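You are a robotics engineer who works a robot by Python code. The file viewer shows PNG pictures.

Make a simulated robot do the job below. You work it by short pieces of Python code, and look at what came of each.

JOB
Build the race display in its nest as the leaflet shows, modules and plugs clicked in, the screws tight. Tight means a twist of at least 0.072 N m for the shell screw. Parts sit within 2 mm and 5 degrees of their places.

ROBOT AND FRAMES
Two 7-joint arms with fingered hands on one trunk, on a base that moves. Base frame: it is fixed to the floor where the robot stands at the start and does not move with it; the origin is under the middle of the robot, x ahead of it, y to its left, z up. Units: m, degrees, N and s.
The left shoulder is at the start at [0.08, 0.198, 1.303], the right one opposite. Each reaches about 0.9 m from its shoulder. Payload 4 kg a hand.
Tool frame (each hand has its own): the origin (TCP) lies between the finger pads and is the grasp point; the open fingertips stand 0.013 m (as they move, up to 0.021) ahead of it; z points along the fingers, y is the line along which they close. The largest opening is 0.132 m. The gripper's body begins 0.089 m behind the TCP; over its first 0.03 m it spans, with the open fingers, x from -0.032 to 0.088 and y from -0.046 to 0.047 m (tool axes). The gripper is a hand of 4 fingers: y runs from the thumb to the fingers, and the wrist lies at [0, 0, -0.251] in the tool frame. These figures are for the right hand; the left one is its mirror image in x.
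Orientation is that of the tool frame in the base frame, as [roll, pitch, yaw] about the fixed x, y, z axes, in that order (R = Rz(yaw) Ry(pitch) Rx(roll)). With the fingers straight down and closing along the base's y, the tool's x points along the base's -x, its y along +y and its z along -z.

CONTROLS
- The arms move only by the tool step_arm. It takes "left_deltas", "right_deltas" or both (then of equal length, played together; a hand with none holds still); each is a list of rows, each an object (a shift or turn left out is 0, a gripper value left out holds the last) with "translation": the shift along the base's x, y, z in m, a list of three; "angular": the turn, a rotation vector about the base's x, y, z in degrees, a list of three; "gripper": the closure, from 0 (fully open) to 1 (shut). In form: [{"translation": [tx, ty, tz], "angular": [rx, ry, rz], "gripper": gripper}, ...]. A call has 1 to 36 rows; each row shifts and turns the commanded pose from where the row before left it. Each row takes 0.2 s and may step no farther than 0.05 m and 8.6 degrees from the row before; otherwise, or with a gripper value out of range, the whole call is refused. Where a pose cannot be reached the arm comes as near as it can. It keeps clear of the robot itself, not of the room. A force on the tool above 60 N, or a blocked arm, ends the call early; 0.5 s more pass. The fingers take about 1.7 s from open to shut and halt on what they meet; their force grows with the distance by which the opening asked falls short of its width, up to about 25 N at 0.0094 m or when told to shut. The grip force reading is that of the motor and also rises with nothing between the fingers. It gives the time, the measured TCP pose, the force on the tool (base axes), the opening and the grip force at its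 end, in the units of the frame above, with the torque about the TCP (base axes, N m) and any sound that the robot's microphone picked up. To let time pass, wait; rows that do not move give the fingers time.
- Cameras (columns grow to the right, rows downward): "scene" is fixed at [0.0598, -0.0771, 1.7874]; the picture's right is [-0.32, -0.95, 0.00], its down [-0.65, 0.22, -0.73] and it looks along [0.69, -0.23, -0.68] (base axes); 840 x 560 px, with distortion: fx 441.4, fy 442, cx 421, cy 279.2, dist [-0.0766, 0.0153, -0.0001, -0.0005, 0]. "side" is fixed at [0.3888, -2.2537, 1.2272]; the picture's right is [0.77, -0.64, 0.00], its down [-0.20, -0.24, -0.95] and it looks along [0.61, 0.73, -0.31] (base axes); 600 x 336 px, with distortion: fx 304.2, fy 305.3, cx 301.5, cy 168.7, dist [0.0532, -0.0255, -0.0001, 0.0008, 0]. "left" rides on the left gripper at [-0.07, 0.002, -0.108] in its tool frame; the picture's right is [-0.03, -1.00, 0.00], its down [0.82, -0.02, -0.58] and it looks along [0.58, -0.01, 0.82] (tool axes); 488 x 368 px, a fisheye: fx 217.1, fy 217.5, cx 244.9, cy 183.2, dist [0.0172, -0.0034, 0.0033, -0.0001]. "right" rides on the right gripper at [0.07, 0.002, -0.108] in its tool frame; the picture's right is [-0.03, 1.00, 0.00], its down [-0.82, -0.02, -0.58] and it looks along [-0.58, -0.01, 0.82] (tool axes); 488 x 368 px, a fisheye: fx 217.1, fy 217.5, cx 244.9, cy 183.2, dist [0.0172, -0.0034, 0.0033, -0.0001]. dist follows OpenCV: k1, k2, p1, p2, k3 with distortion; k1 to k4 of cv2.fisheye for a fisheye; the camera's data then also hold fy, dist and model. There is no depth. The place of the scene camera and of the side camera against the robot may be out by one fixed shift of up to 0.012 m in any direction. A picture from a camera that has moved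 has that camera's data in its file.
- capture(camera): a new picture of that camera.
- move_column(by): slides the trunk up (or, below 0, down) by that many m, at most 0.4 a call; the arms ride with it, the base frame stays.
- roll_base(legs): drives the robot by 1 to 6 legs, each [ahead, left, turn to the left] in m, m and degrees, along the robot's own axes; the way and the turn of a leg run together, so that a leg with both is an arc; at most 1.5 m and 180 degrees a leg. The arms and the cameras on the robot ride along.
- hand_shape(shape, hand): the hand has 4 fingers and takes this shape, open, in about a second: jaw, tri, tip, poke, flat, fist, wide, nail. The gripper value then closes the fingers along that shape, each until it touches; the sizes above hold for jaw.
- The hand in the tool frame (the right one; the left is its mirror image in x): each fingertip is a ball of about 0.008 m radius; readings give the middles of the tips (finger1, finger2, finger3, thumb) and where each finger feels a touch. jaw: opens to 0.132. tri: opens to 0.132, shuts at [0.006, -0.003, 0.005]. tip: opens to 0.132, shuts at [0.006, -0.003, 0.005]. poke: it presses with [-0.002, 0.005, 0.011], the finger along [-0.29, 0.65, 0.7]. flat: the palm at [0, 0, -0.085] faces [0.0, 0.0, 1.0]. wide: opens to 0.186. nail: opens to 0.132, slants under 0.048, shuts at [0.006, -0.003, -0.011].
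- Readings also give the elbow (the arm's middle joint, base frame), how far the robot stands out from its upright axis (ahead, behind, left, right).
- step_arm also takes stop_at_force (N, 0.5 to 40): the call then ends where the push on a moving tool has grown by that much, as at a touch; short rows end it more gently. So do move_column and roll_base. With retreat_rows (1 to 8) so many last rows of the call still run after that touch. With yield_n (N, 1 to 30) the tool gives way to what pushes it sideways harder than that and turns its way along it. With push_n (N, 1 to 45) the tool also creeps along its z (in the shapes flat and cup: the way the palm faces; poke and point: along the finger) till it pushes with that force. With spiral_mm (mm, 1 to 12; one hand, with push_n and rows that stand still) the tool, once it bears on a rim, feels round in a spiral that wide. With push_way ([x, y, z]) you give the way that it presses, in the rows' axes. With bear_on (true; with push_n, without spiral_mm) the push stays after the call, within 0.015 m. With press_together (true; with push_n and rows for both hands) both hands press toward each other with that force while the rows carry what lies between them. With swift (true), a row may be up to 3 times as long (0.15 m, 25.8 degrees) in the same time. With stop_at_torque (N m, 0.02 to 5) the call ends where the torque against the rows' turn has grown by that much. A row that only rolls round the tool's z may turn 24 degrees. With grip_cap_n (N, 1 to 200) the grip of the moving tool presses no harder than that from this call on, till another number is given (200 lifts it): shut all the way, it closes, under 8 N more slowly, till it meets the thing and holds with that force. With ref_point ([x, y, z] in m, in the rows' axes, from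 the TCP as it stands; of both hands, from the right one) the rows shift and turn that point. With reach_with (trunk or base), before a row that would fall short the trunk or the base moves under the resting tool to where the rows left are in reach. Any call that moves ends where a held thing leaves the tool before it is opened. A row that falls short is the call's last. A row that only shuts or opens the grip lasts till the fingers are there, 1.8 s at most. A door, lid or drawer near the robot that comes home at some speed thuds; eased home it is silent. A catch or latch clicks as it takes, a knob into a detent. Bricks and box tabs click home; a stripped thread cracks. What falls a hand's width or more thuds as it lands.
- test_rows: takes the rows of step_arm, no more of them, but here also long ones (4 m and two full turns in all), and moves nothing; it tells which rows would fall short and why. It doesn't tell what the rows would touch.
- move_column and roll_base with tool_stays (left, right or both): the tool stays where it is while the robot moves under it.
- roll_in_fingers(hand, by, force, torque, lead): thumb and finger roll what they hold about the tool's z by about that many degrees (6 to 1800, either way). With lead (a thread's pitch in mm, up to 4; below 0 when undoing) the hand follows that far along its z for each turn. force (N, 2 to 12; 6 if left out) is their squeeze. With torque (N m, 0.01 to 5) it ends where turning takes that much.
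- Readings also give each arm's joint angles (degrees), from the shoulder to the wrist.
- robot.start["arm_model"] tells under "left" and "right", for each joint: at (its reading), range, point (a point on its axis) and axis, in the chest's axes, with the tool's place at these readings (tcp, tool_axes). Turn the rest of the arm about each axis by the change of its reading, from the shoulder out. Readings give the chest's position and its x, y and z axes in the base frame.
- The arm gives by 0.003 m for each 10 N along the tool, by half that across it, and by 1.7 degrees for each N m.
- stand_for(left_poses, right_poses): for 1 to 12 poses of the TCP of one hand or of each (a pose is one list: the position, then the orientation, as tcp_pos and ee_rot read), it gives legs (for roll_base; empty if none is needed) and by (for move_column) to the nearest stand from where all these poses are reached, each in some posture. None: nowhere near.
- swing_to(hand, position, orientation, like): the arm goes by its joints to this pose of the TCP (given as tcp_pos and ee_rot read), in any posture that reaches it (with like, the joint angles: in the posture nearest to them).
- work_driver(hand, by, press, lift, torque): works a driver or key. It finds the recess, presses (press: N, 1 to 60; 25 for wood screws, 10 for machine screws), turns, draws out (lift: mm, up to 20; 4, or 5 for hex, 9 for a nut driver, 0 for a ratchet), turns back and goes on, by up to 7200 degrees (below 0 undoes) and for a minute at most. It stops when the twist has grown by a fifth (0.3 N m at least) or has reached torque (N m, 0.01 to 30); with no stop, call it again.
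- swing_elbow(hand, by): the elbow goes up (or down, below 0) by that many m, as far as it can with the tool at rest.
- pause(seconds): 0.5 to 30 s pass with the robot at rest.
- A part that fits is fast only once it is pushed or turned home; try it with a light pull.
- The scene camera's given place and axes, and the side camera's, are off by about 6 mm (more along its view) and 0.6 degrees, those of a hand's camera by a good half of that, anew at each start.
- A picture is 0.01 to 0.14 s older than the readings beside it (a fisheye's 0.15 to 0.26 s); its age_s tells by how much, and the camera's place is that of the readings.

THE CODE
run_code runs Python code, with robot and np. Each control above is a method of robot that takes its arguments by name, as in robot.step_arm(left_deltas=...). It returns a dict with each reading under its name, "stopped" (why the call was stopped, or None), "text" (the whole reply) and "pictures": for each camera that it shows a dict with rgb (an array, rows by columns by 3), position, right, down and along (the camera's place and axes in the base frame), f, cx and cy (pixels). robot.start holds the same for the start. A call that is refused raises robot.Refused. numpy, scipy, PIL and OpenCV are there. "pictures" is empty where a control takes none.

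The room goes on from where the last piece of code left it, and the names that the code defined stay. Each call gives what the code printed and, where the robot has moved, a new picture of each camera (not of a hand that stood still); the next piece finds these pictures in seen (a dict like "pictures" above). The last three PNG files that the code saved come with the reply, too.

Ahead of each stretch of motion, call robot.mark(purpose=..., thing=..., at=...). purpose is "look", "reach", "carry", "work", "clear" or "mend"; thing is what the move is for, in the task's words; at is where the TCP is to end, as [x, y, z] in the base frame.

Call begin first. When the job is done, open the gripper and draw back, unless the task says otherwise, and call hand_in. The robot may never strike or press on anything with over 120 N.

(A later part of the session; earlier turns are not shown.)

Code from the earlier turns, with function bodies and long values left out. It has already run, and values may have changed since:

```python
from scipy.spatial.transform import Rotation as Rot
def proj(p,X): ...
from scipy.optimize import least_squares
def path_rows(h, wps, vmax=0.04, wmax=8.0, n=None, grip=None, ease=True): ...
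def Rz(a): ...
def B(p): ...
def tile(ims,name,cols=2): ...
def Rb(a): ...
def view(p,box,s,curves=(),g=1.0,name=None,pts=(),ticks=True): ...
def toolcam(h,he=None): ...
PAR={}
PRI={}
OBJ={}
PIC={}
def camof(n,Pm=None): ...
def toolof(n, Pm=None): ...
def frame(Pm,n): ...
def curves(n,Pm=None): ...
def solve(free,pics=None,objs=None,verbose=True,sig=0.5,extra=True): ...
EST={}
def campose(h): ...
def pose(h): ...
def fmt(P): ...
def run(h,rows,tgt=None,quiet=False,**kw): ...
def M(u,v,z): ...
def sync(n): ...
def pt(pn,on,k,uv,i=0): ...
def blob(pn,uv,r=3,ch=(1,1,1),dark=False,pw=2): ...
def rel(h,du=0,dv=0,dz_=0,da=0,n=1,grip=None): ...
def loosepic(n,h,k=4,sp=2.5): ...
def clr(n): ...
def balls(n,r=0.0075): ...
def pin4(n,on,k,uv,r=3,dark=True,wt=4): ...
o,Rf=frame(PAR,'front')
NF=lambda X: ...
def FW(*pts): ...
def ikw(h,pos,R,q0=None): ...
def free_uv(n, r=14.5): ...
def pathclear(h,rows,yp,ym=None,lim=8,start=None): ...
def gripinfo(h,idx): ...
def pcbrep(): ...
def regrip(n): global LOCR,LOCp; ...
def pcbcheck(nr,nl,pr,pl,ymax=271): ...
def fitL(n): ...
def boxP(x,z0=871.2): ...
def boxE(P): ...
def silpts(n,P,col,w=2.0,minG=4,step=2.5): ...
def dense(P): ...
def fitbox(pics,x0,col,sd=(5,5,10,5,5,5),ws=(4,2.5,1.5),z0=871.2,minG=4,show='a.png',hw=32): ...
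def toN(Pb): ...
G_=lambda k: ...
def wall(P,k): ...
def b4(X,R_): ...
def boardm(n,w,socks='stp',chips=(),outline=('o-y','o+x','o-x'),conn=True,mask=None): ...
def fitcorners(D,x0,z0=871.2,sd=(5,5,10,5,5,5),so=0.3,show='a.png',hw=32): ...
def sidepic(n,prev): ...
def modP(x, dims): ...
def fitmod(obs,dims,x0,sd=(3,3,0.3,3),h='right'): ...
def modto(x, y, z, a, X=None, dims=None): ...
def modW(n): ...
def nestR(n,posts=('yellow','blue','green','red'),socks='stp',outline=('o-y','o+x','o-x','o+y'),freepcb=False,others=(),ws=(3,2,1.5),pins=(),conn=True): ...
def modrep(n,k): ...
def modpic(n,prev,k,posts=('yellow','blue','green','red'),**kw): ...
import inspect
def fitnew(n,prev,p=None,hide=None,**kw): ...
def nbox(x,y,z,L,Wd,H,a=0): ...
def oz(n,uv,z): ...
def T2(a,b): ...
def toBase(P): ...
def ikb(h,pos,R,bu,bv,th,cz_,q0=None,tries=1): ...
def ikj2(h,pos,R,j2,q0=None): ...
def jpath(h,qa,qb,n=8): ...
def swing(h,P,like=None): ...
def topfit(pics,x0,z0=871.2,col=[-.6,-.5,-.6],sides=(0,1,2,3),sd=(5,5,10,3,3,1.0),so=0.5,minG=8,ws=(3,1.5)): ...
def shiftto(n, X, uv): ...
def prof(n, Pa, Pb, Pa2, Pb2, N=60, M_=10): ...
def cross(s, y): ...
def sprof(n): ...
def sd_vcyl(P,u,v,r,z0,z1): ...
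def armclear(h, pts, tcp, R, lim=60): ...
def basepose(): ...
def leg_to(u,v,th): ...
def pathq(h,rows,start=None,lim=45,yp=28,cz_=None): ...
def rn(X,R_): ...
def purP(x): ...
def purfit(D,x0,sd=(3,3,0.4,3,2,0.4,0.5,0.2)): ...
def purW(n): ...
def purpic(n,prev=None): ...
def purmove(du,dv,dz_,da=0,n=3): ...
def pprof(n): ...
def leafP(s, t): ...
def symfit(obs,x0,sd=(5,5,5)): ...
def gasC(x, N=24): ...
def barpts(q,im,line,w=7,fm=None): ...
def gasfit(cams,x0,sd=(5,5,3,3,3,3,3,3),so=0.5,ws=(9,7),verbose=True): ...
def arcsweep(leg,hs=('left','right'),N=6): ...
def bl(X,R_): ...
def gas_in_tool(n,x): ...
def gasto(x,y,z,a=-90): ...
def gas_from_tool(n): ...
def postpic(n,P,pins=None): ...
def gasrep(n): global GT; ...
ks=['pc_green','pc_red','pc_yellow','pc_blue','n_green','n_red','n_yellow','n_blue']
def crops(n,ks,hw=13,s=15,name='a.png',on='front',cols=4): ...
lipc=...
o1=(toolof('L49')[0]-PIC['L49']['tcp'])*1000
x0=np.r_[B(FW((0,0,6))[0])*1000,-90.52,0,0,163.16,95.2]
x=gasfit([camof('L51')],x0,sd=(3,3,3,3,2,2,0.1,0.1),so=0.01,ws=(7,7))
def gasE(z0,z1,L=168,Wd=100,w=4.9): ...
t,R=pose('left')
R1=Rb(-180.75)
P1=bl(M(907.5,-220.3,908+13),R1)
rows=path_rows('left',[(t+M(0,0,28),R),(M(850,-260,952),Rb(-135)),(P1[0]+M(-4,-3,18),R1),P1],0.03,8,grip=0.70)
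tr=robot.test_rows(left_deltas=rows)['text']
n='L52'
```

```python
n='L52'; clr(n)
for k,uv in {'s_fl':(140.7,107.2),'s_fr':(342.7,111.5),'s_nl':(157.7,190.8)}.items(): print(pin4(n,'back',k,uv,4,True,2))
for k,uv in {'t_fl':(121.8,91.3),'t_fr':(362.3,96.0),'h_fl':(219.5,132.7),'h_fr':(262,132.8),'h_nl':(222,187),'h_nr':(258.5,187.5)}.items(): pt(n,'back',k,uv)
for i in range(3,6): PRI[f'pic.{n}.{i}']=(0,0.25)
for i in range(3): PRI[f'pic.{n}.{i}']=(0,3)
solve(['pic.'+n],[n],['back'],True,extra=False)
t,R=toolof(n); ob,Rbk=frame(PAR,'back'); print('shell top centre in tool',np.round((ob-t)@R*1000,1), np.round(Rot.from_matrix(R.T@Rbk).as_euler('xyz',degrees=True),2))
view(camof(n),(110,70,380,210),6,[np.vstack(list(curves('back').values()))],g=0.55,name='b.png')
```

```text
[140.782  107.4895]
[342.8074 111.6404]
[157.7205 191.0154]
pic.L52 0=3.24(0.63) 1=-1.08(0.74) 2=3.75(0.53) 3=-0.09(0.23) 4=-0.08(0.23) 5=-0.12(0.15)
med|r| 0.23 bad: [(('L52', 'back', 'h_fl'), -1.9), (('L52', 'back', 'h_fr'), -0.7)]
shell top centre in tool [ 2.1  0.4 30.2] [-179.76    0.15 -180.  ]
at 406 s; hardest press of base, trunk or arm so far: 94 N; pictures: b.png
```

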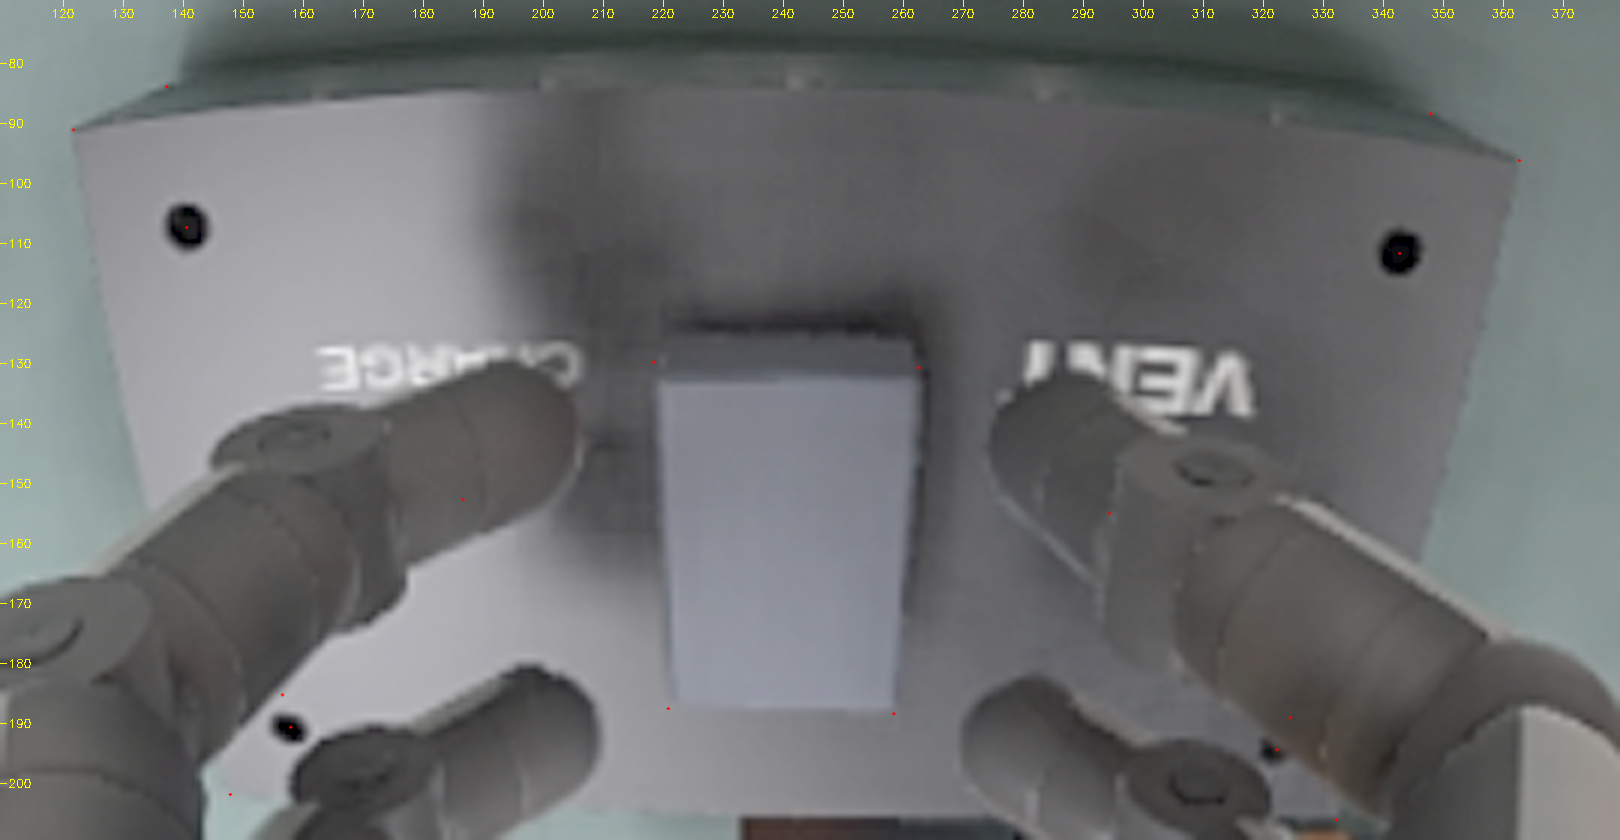

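```python
robot.mark(purpose='reach',thing='back shell',at=(pose('left')[0]+M(-2,1.1,-16)).round(4).tolist())
r=run('left',rel('left',-1.9,1.0,-9,n=2,grip=0.73)+rel('left',0,0,-8,n=4)+rel('left',n=2),None,stop_at_force=1.5)
n='L53'; loosepic(n,'left',6,3.0); free_uv(n)
def backpic(n,prev,holes=('s_fl','s_fr','s_nl'),extra={},w=6,show=True,box=(90,60,400,230)):
    clr(n); o1=(toolof(prev)[0]-PIC[prev]['tcp'])*1000
    for i in range(3): PAR[f'pic.{n}.{i}']=o1[i]; PRI[f'pic.{n}.{i}']=(o1[i],2)
    for i in range(3,6): PRI[f'pic.{n}.{i}']=(0,0.25)
    for it in range(2):
        for k in holes:
            uv=proj(camof(n),curves('back')[k])[0]; pin4(n,'back',k,uv,w if it==0 else 4.5,True,2)
        for k,uv in extra.items(): pt(n,'back',k,uv)
        solve(['pic.'+n],[n],['back'],it==1,extra=False)
    t,R=toolof(n); ob,Rbk=frame(PAR,'back'); print('shell top centre in tool',np.round((ob-t)@R*1000,1), np.round(Rot.from_matrix(R.T@Rbk).as_euler('xyz',degrees=True),2))
    if show: view(camof(n),box,5,[np.vstack(list(curves('back').values())),balls(n)],g=0.55,name='b.png')
backpic(n,'L52',holes=('s_fl','s_fr'))
```

```text
t=407.7 left cam [ 904.4 -218.3  911.4] [179.32  -0.17   0.23] | read [ 904.7 -217.1  910.7] [179.4  -0.1   0.3]
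   F [0.9 0.5 0.5] T [0.03, 0.0, -0.03] open 0.035 grip 0.0 q [-18.3, 21.4, 33.1, 38.3, 142.7, 113.7, -124.9]
   > hardest press of base, trunk or arm so far: 94 N
   > stopped in row 6 (left hand): the force on the tool changed by as much as was asked; the commanded pose now lies on the row's line, as far along as the tool got
pic.L53 0=2.47(0.61) 1=-2.15(0.74) 2=2.06(0.57) 3=-0.04(0.23) 4=0.01(0.24) 5=-0.00(0.17)
med|r| 0.06 bad: []
shell top centre in tool [-1.6  1.  15.4] [-179.73    0.19 -179.93]
at 408 s; hardest press of base, trunk or arm so far: 94 N; pictures: scene, left, side, b.png
```

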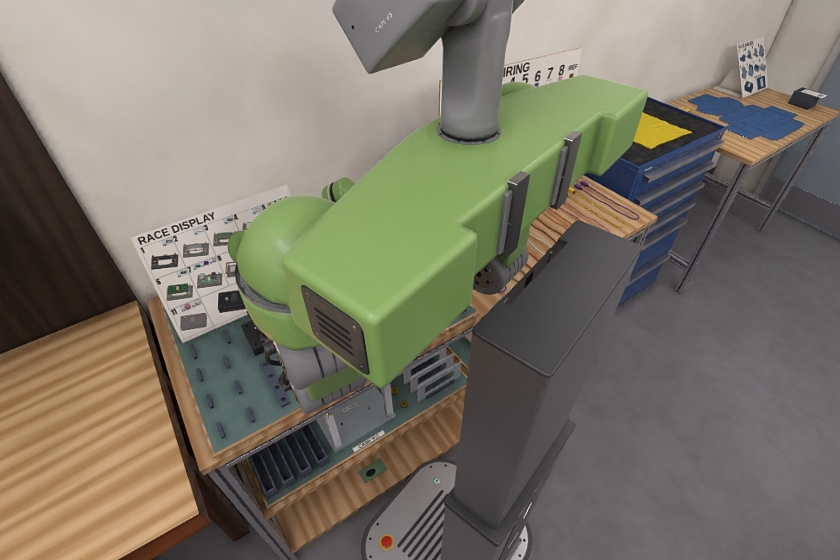

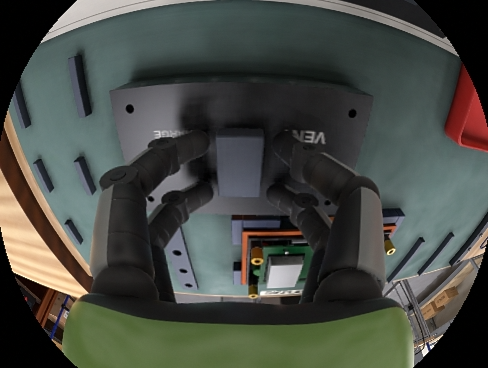

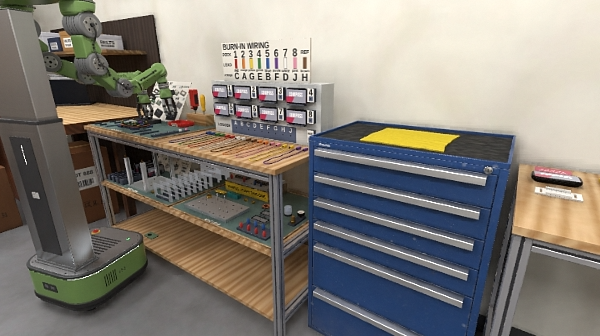

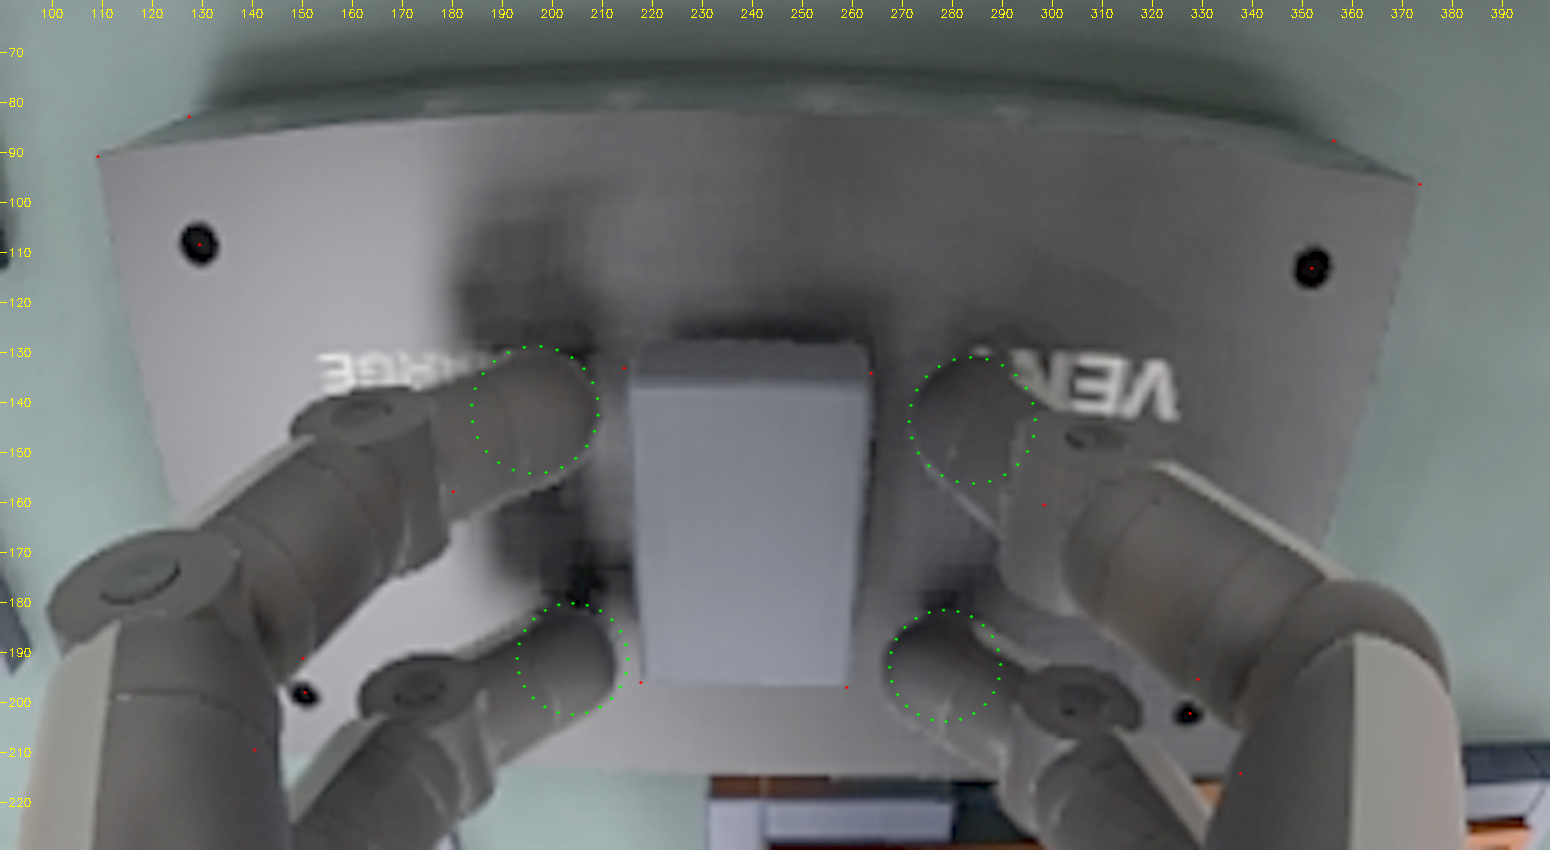

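```python
robot.mark(purpose='reach',thing='back shell',at=pose('left')[0].round(4).tolist())
r=run('left',rel('left',n=1,grip=1.0)+rel('left',n=2),None,grip_cap_n=12)
gripinfo('left',range(4))
n='L54'; loosepic(n,'left',6,3.0); free_uv(n); backpic(n,'L53',holes=('s_fl','s_fr','s_nl','s_nr'))
```

```text
t=409.1 left cam [ 904.2 -218.4  911.4] [179.29  -0.12   0.2 ] | read [ 904.5 -217.   910.6] [179.4  -0.1   0.2]
   F [-1.2 -0.1  0.1] T [0.03, -0.05, 0.0] open 0.0223 grip 12.2 q [-18.3, 21.4, 33.1, 38.4, 142.7, 113.6, -125.0]
   > left_mean force: [0.08, -0.33, -0.09]
   > left_touch: [[-0.0174, 0.0155, 0.0053], [0.0186, 0.0146, 0.0054], [0.0179, -0.0132, 0.0054], [-0.0184, -0.0128, 0.0053]]
   > right_mean force: [-0.12, -0.15, 0.38]
   > hardest press of base, trunk or arm so far: 94 N
  tip [-18.   19.8   5.3] touch [-17.4  15.5   5.3] vec in bench [-0.7 -4.3  0. ]
  tip [18.  20.2  4.5] touch [18.6 14.6  5.4] vec in bench [-0.7 -5.6 -0.9]
  tip [ 17.9 -19.6   4.9] touch [ 17.9 -13.2   5.4] vec in bench [ 0.1  6.4 -0.5]
  tip [-17.7 -18.4   4.6] touch [-18.4 -12.8   5.3] vec in bench [ 0.8  5.6 -0.7]
pic.L54 0=2.70(0.60) 1=-2.19(0.74) 2=1.74(0.58) 3=-0.04(0.23) 4=-0.02(0.24) 5=-0.21(0.17)
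med|r| 0.37 bad: [(('L54', 'back', 's_nl'), 3.5), (('L54', 'back', 's_nr'), 4.2)]
shell top centre in tool [-1.5  0.9 15. ] [-179.76    0.12  179.84]
at 409 s; hardest press of base, trunk or arm so far: 94 N; pictures: scene, left, side, b.png
```

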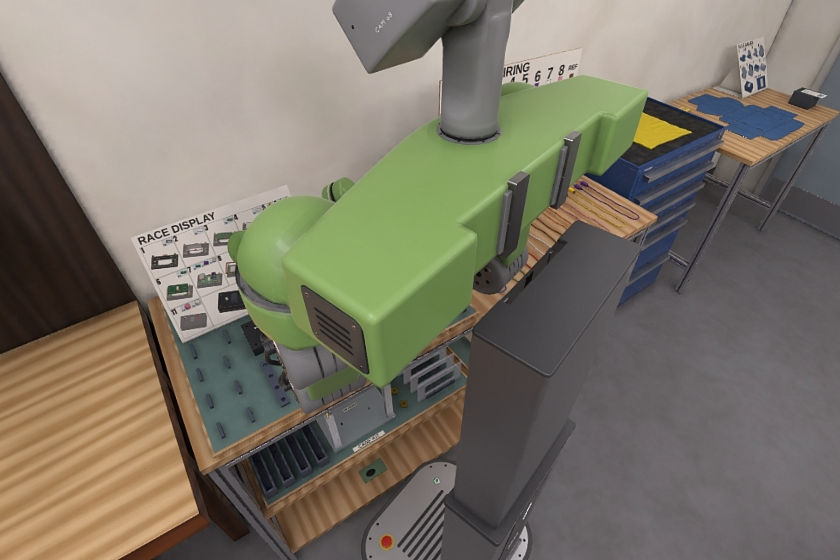

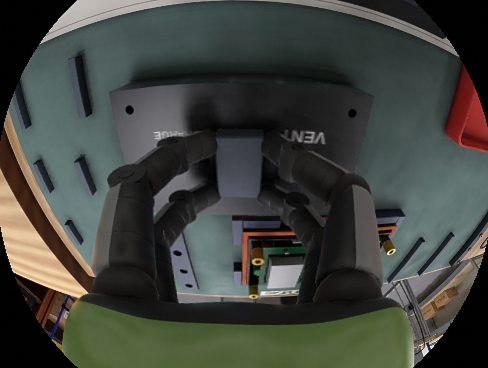

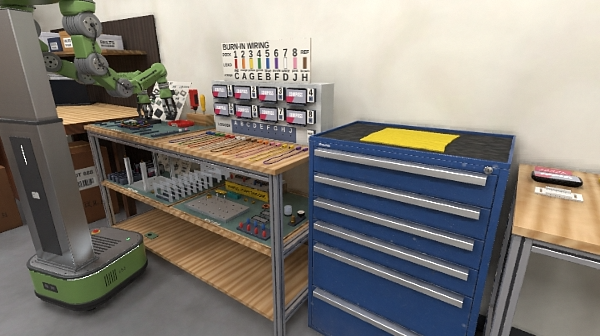

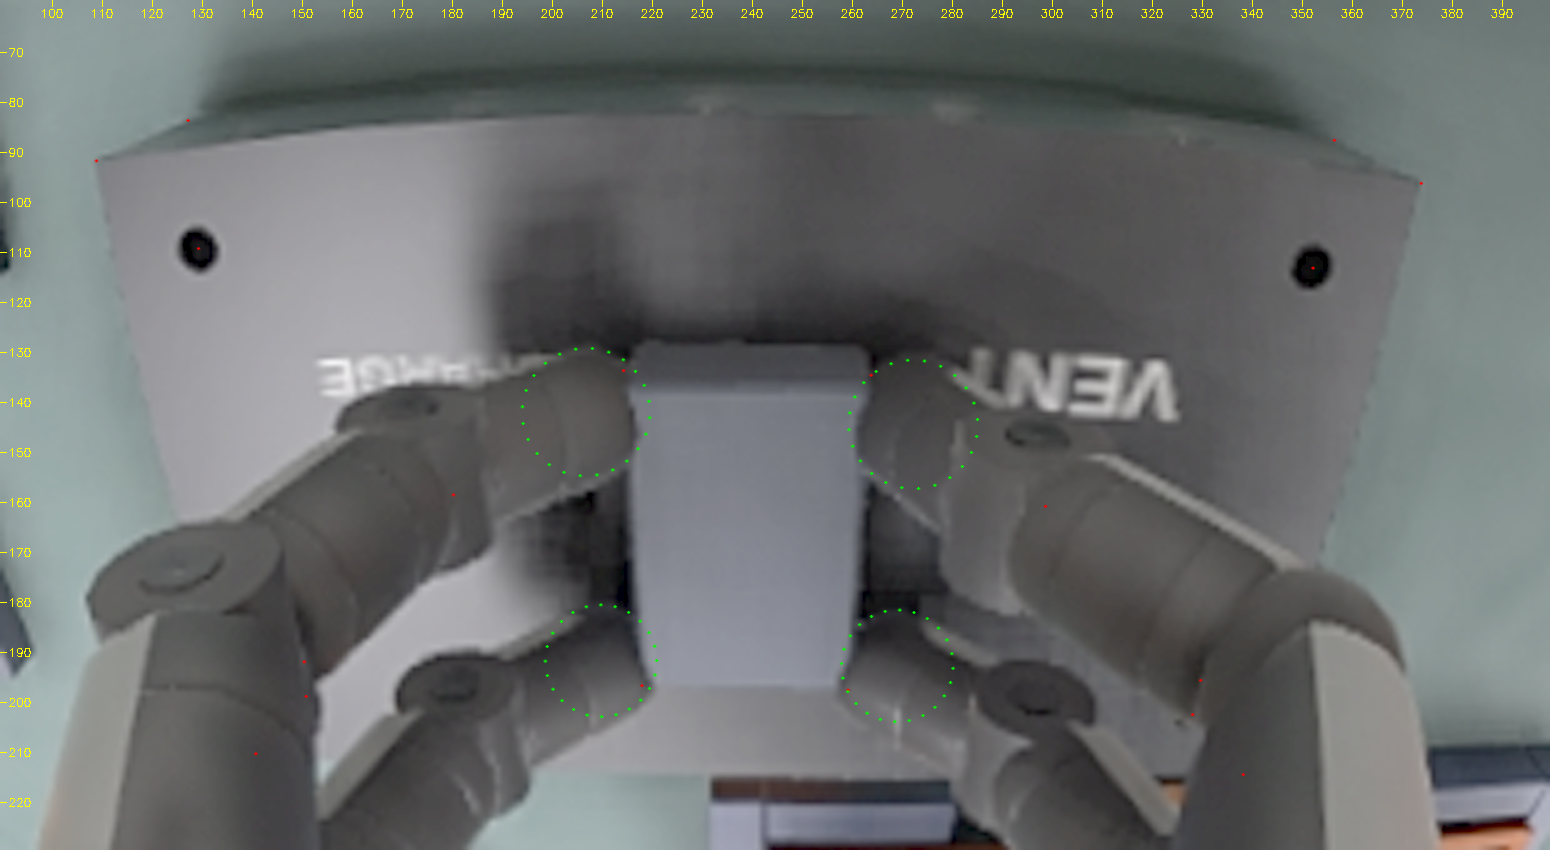

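```python
backpic('L54','L53',holes=('s_fl','s_fr'),show=False)
robot.mark(purpose='carry',thing='back shell',at=FW((0,0,50))[0].round(4).tolist())
r=run('left',rel('left',0,0,15,n=2)+rel('left',n=2),None)
n='L55'; loosepic(n,'left',6,3.0); free_uv(n)
tile([view(camof(k),(95,65,395,225),5,[],g=0.55) for k in ('L54','L55')],'a.png',1)
print([blob(k,uv,5,(1,1,1),True) for k in ('L54','L55') for uv in ((129.3,109.3),(352,113))])
```

```text
pic.L54 0=2.73(0.62) 1=-2.29(0.73) 2=1.72(0.55) 3=-0.04(0.23) 4=-0.02(0.24) 5=-0.13(0.18)
med|r| 0.14 bad: []
shell top centre in tool [-1.5  1.1 15. ] [-179.76    0.11  179.91]
t=410.0 left cam [ 904.7 -218.6  924.6] [179.27  -0.05   0.11] | read [ 905.  -218.1  925.9] [179.4  -0.1   0.3]
   F [ 0.4 -0.4 -0.6] T [-0.04, 0.02, -0.03] open 0.0224 grip 12.8 q [-18.3, 20.7, 35.6, 38.8, 141.1, 116.7, -126.5]
   > left_mean force: [-0.34, -0.3, -0.97]
   > left_touch: [[-0.0186, 0.0151, 0.0057], [0.0183, 0.0152, 0.0049], [0.0183, -0.0134, 0.0044], [-0.0182, -0.0129, 0.0046]]
   > right_mean force: [-0.14, -0.01, -0.31]
   > hardest press of base, trunk or arm so far: 94 N
[array([129.0687, 109.4035]), array([351.9212, 113.0158]), array([129.2534, 109.475 ]), array([351.9995, 113.0746])]
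at 410 s; hardest press of base, trunk or arm so far: 94 N; pictures: scene, left, side, a.png
```

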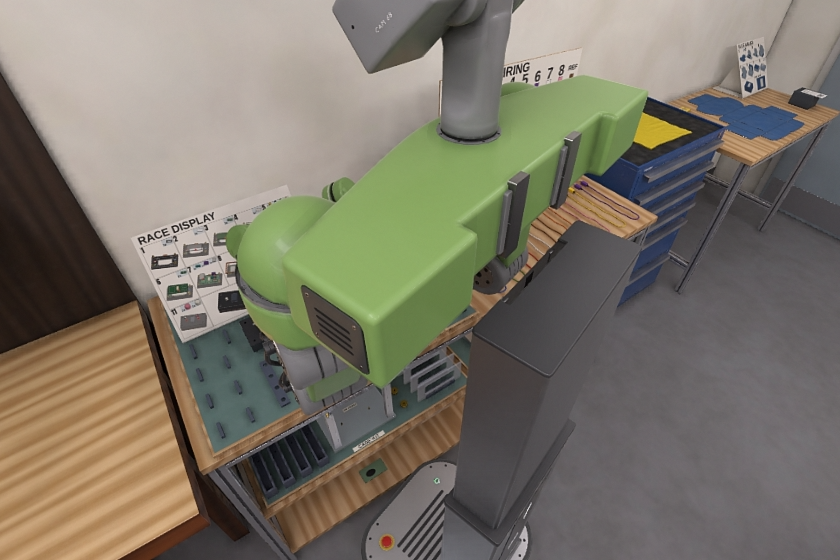

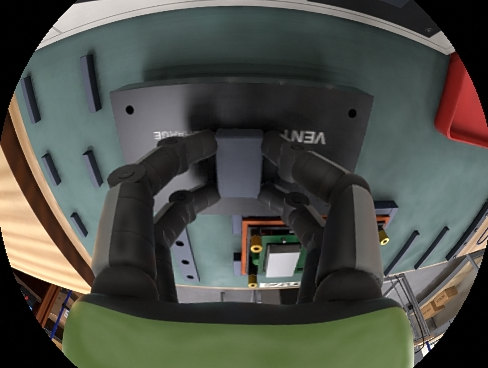

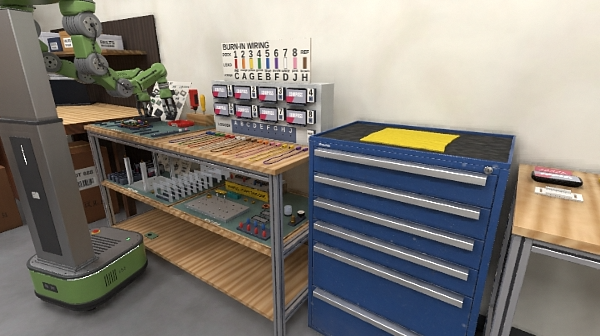

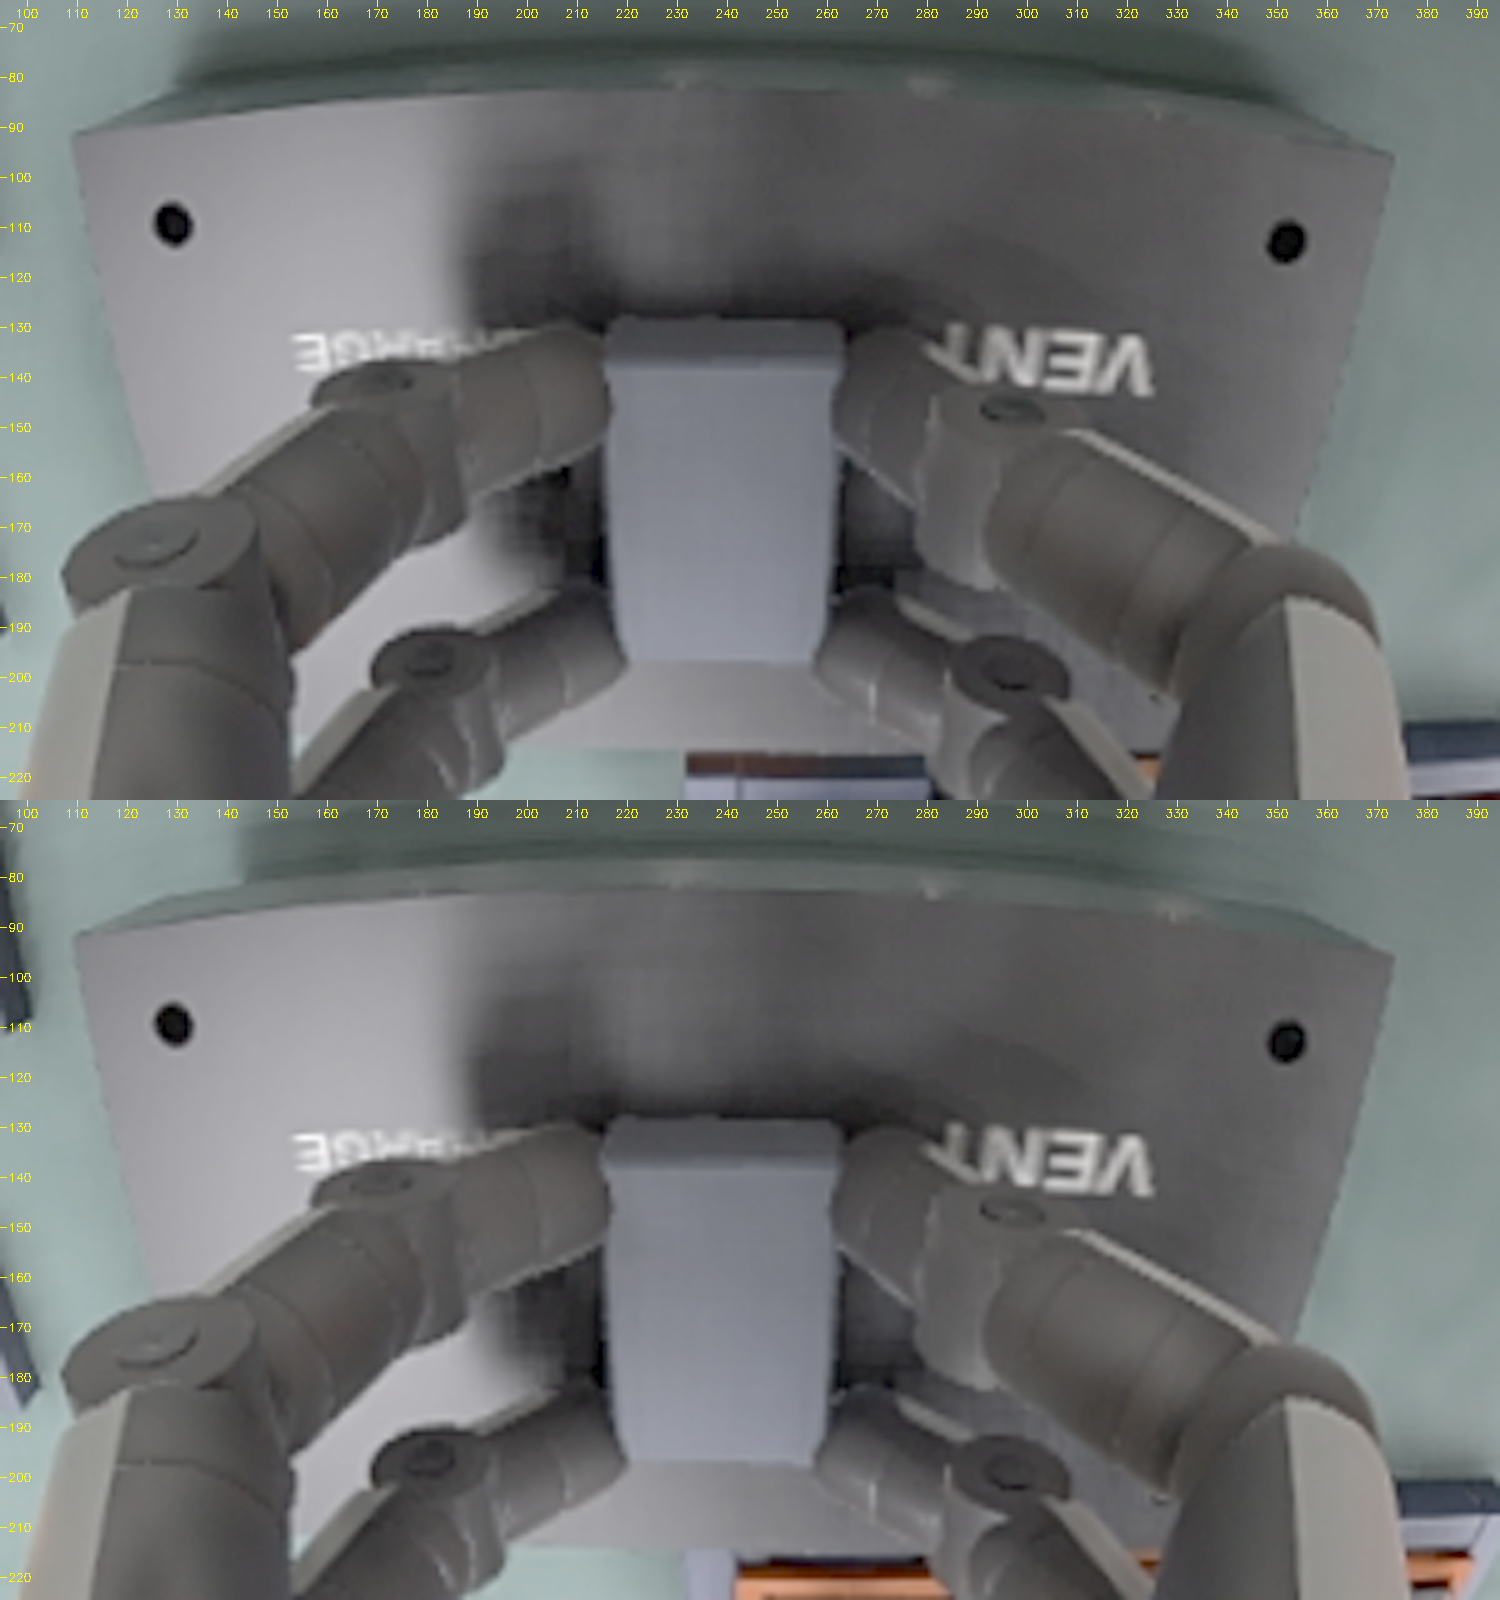

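```python
print('blk corner',symfit([('R129',-1,1,(332,67.3)),('L51',-1,1,(148,18.3)),('L51',1,1,(338,23.3)),('L50',-1,1,(134,14.7)),('L50',1,1,(354.5,22.3)),('R143',-1,1,(403.3,21.7))],[58,92,3]))
print('blk end',symfit([('R129',-1,1,(262.5,59.3)),('L51',-1,1,(151,81.5)),('L51',1,1,(330,87)),('L50',-1,1,(139,88.8)),('L50',1,1,(344.5,94.5))],[58,51,3]))
t,R=toolof('L54'); ob,Rbk=frame(PAR,'back'); BT=((ob-t)@R,R.T@Rbk)
def backto(x,y,z,a=0):   # z: height of the shell's top face
    Rs=Rf@Rz(180+a); Rt=Rs@BT[1].T; return (FW((x,y,z))[0]-Rt@BT[0],Rt)
P1=backto(0,0,66); print(fmt(P1))
EST['left']=campose('left'); t,R=pose('left')
rows=path_rows('left',[(t+M(0,0,46),R),(M(872,-245,978),Rb(-125)),(M(815,-282,978),Rb(-55)),(P1[0]+M(2,1,12),P1[1]),P1],0.03,8.3)
tr=robot.test_rows(left_deltas=rows)['text']; print(len(rows),tr[:60]); assert tr.startswith('every row')
robot.mark(purpose='carry',thing='back shell',at=P1[0].round(4).tolist())
r=run('left',rows+rel('left',n=2),P1)
n='L56'; loosepic(n,'left',6,3.0); free_uv(n)
print([blob(n,uv,5,(1,1,1),True) for uv in ((129.3,109.3),(352,113))])
view(camof(n),(90,40,400,170),6,[gasE(5,7.5)],g=0.55,name='a.png')
```

```text
blk corner (array([59.7, 93.4,  4.6]), array([-1.9, -0.8,  0.7, -0.9,  1.3,  0.2,  1. , -0.4,  1.3, -0.3,  0.1,  1.7]))
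blk end (array([59. , 50. ,  6.2]), array([-0.8,  0.3,  1.2, -0.1,  1.3, -0.2,  0.8, -0.5,  1.1,  0.2]))
[ 778.1 -304.7  962.5] [-0.61 -0.11  0.24]
25 every row is in reach
left fingertips at the last pose, as n
t=415.5 left cam [ 778.8 -305.6  963.2] [-0.86  0.05  0.25] | read [ 779.4 -305.9  963. ] [-0.8 -0.1  0.3] | aim [ 778.1 -304.7  962.5] [-0.61 -0.11  0.24]
   F [-0.1 -1.  -0.6] T [0.02, -0.01, 0.07] open 0.0223 grip 11.8 q [-31.5, -0.3, 34.1, 80.5, 116.5, 151.7, 42.2]
   > left_mean force: [0.56, -0.36, -1.27]
   > left_touch: [[-0.0194, 0.015, 0.0049], [0.0177, 0.0153, 0.0051], [0.0181, -0.0125, 0.0052], [-0.0182, -0.0126, 0.0054]]
   > right_mean force: [-0.46, 0.01, -0.06]
   > hardest press of base, trunk or arm so far: 94 N
[array([128.7827, 108.9235]), array([351.6083, 112.7372])]
at 416 s; hardest press of base, trunk or arm so far: 94 N; pictures: scene, left, side, a.png
```

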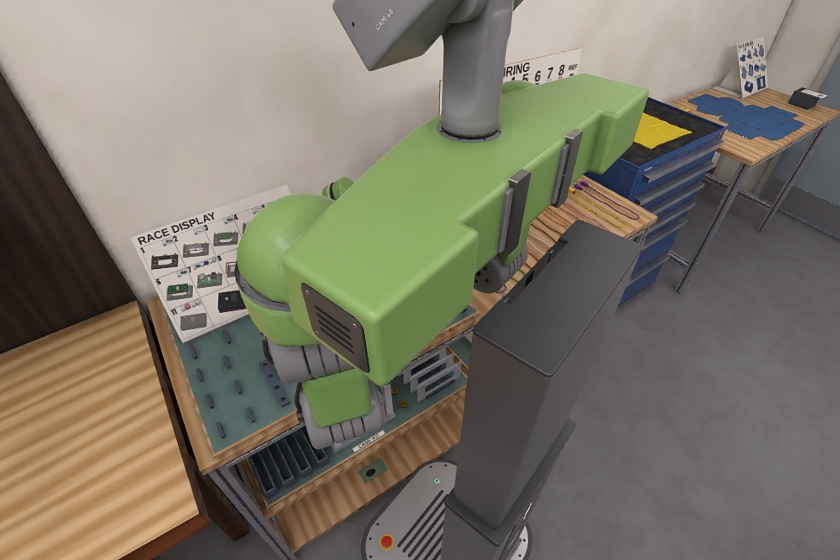

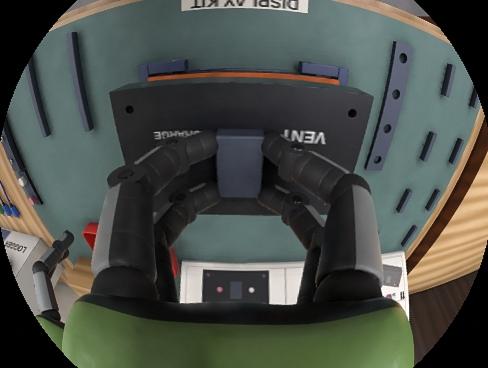

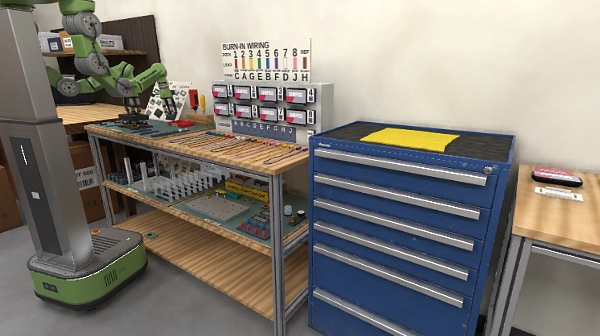

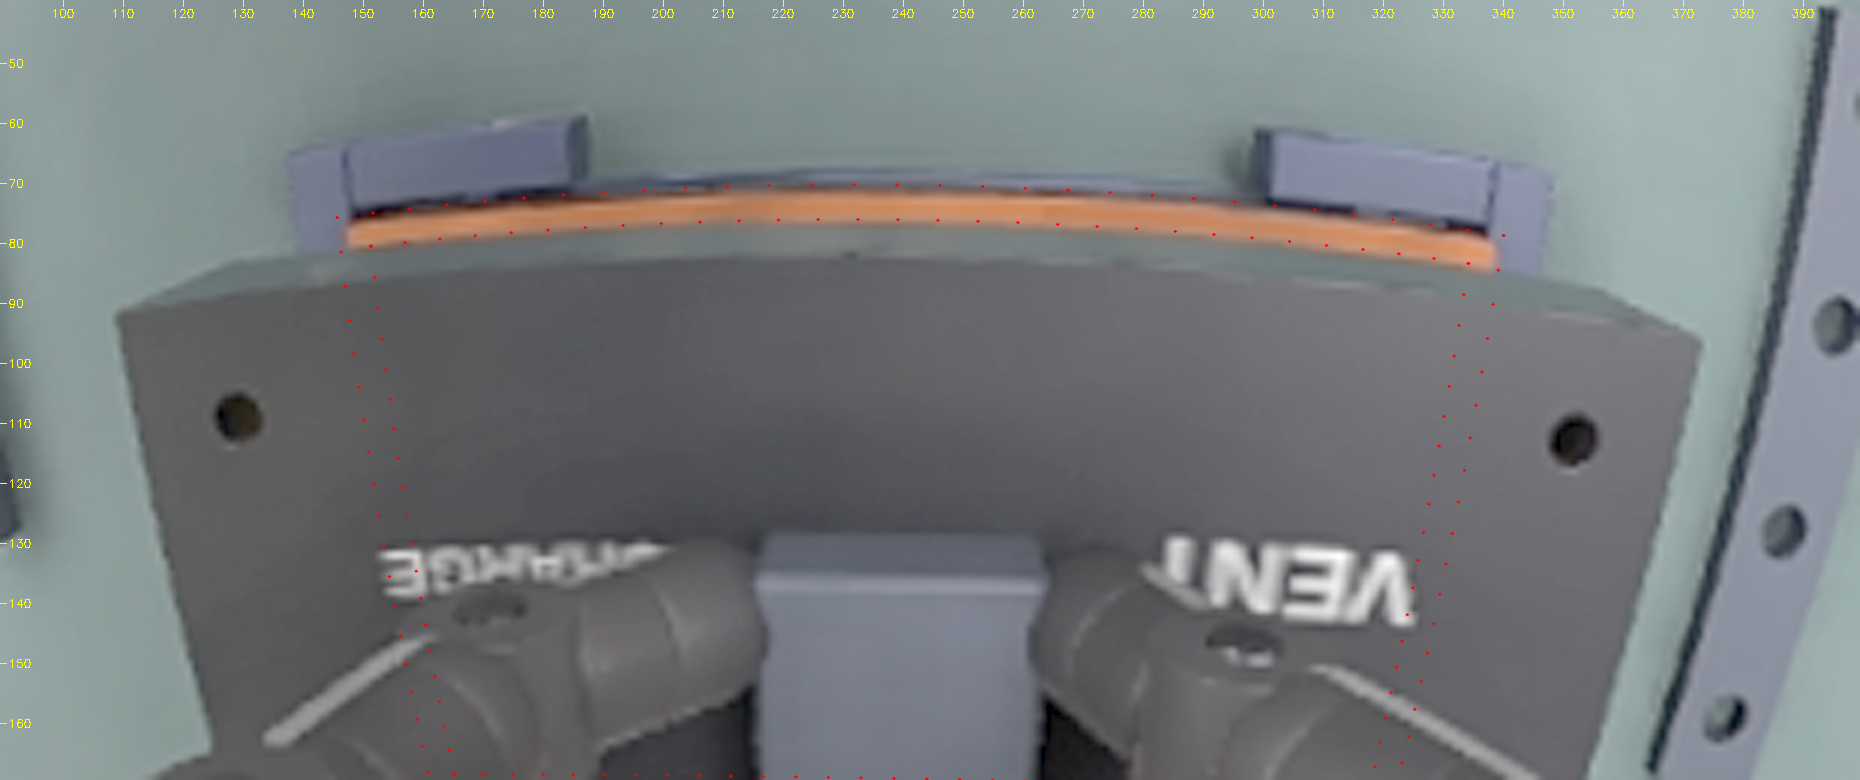

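```python
def ptfit(n,obs,sp=3,sr=0.2,verbose=True):
    ks=[f'pic.{n}.{i}' for i in range(6)]
    def f(x):
        Pm=dict(PAR); Pm.update(zip(ks,x)); q=camof(n,Pm)
        return np.r_[(proj(q,np.array([o_[0] for o_ in obs]))-np.array([o_[1] for o_ in obs])).ravel()/0.4,x[:3]/sp,x[3:]/sr]
    s=least_squares(f,np.zeros(6),loss='soft_l1'); PAR.update(zip(ks,s.x)); sync(n)
    if verbose: print(n,np.round(s.x,2),'res',np.round(s.fun[:-6]*0.4,1))
def shell_in_tool(n,D,x0=None):
    qt=toolcam(PIC[n]['hand']); C=OBJ['back'](PAR,'back'); P=np.vstack([C[k] for k in D])*1e-3; uv=np.array(list(D.values()))
    def f(x): return np.r_[(proj(qt,BT[0]+x[:3]*1e-3+P@(Rot.from_rotvec(x[3:],degrees=True).as_matrix()@BT[1]).T)-uv).ravel()/0.3,x[:3]/1.0,x[3:]/0.3]
    s=least_squares(f,np.zeros(6)); print('in-hand change',np.round(s.x,2),np.round(s.fun[:-6]*0.3,1)); return (BT[0]+s.x[:3]*1e-3,Rot.from_rotvec(s.x[3:],degrees=True).as_matrix()@BT[1])
def shellrep(n):
    t,R=toolof(n); Rs=Rf.T@R@BT[1]@Rz(180); print('shell top centre',NF(t+R@BT[0]),'rpy',np.round(Rot.from_matrix(Rs).as_euler('xyz',degrees=True),2))
    C=OBJ['back'](PAR,'back'); print('   bottom corners',[NF(t+R@(BT[0]+BT[1]@C[k][0]*1e-3)).tolist() for k in ('b_fl','b_fr','b_nl','b_nr')])
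n='L56'
BT=shell_in_tool(n,{'s_fl':blob(n,(129.3,109.3),5,(1,1,1),True),'s_fr':blob(n,(352,113),5,(1,1,1),True),'t_fl':(108.7,91.7),'t_fr':(373.2,96.3)})
def nearobs(a,b,c,d,e,f,g1,g2):
    return [(FW((-59.3,-93.3,4))[0],a),(FW((-59.3,-84.3,4))[0],b),(FW((-59.3,-50.4,4))[0],c),(FW((-59.3,50.4,4))[0],d),(FW((-59.3,84.3,4))[0],e),(FW((-59.3,93.3,4))[0],f),(FW((-49.3,-84.2,7.5))[0],g1),(FW((-49.3,83.6,7.5))[0],g2)]
ptfit(n,nearobs((137.3,65.0),(147.3,63.5),(184,59.5),(301.3,61.3),(338.7,66.3),(348.5,67.8),(147.4,77),(338.8,79.5))); shellrep(n)
tile([view(camof(n),b,12,[],g=0.55) for b in ((120,52,195,95),(292,52,367,95))],'a.png')
```

```text
in-hand change [-0.02  0.15  0.2   0.    0.   -0.03] [ 0.1  0.1 -0.1  0.3 -0.1 -0.2  0.  -0.2]
L56 [ 0.94  0.18  2.99  0.01 -0.02 -0.07] res [ 1.1  0.  -0.   0.2 -0.5  0.2  1.4  0.1  0.5  0.2 -0.3  0.2 -0.5 -2.  -0.3 -1.8]
shell top centre [ 1.6 -1.2 69.5] rpy [ 0.02  0.13 -0.29]
   bottom corners [[-48.6, -84.8, 44.0], [-47.8, 82.9, 44.1], [50.9, -85.3, 43.8], [51.8, 82.4, 43.9]]
at 416 s; hardest press of base, trunk or arm so far: 94 N; pictures: a.png
```

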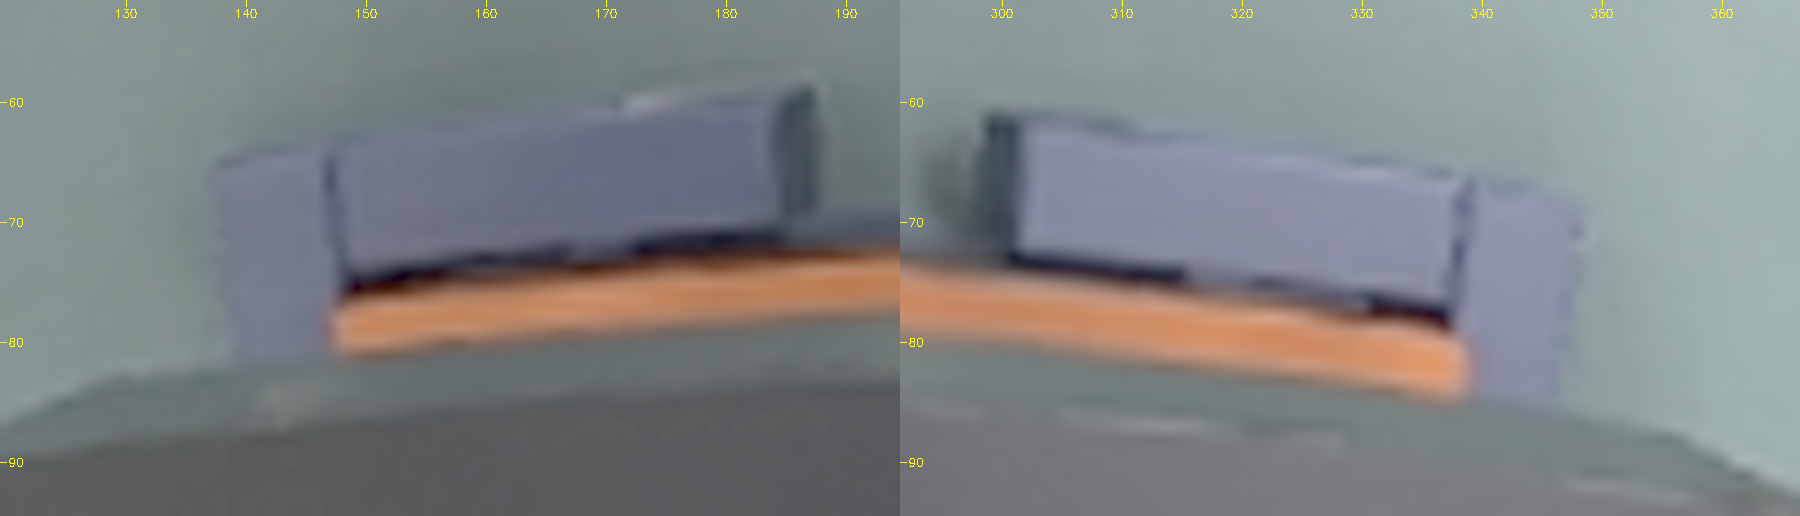

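```python
robot.mark(purpose='carry',thing='back shell',at=(pose('left')[0]+M(-0.9,1.2,-26)).round(4).tolist())
r=run('left',rel('left',-0.9,1.2,-5,da=0.3,n=2)+rel('left',0,0,-21,n=4)+rel('left',n=2),None,stop_at_force=2)
n='L57'; loosepic(n,'left',6,3.0); free_uv(n)
print([blob(n,uv,5,(1,1,1),True) for uv in ((129.3,109.3),(352,113))])
tile([view(camof(n),b,11,[],g=0.5) for b in ((102,52,182,118),(302,52,382,118))],'a.png')
```

```text
t=417.4 left cam [ 779.5 -302.7  935.9] [-0.35  0.15  0.28] | read [ 779.6 -303.2  936.9] [-0.5  0.   0.3]
   F [ 0.9 -0.4 -1.2] T [0.02, 0.01, -0.01] open 0.0223 grip 11.8 q [-31.3, 1.5, 27.5, 82.0, 122.5, 144.3, 48.4]
   > left_mean force: [0.26, 0.47, -1.33]
   > left_touch: [[-0.0182, 0.0138, 0.0054], [0.018, 0.015, 0.0047], [0.0171, -0.0125, 0.0048], [-0.0183, -0.0121, 0.0049]]
   > right_mean force: [0.27, 0.11, 0.13]
   > hardest press of base, trunk or arm so far: 94 N
[array([129.0751, 108.843 ]), array([351.4602, 112.2035])]
at 417 s; hardest press of base, trunk or arm so far: 94 N; pictures: scene, left, side, a.png
```

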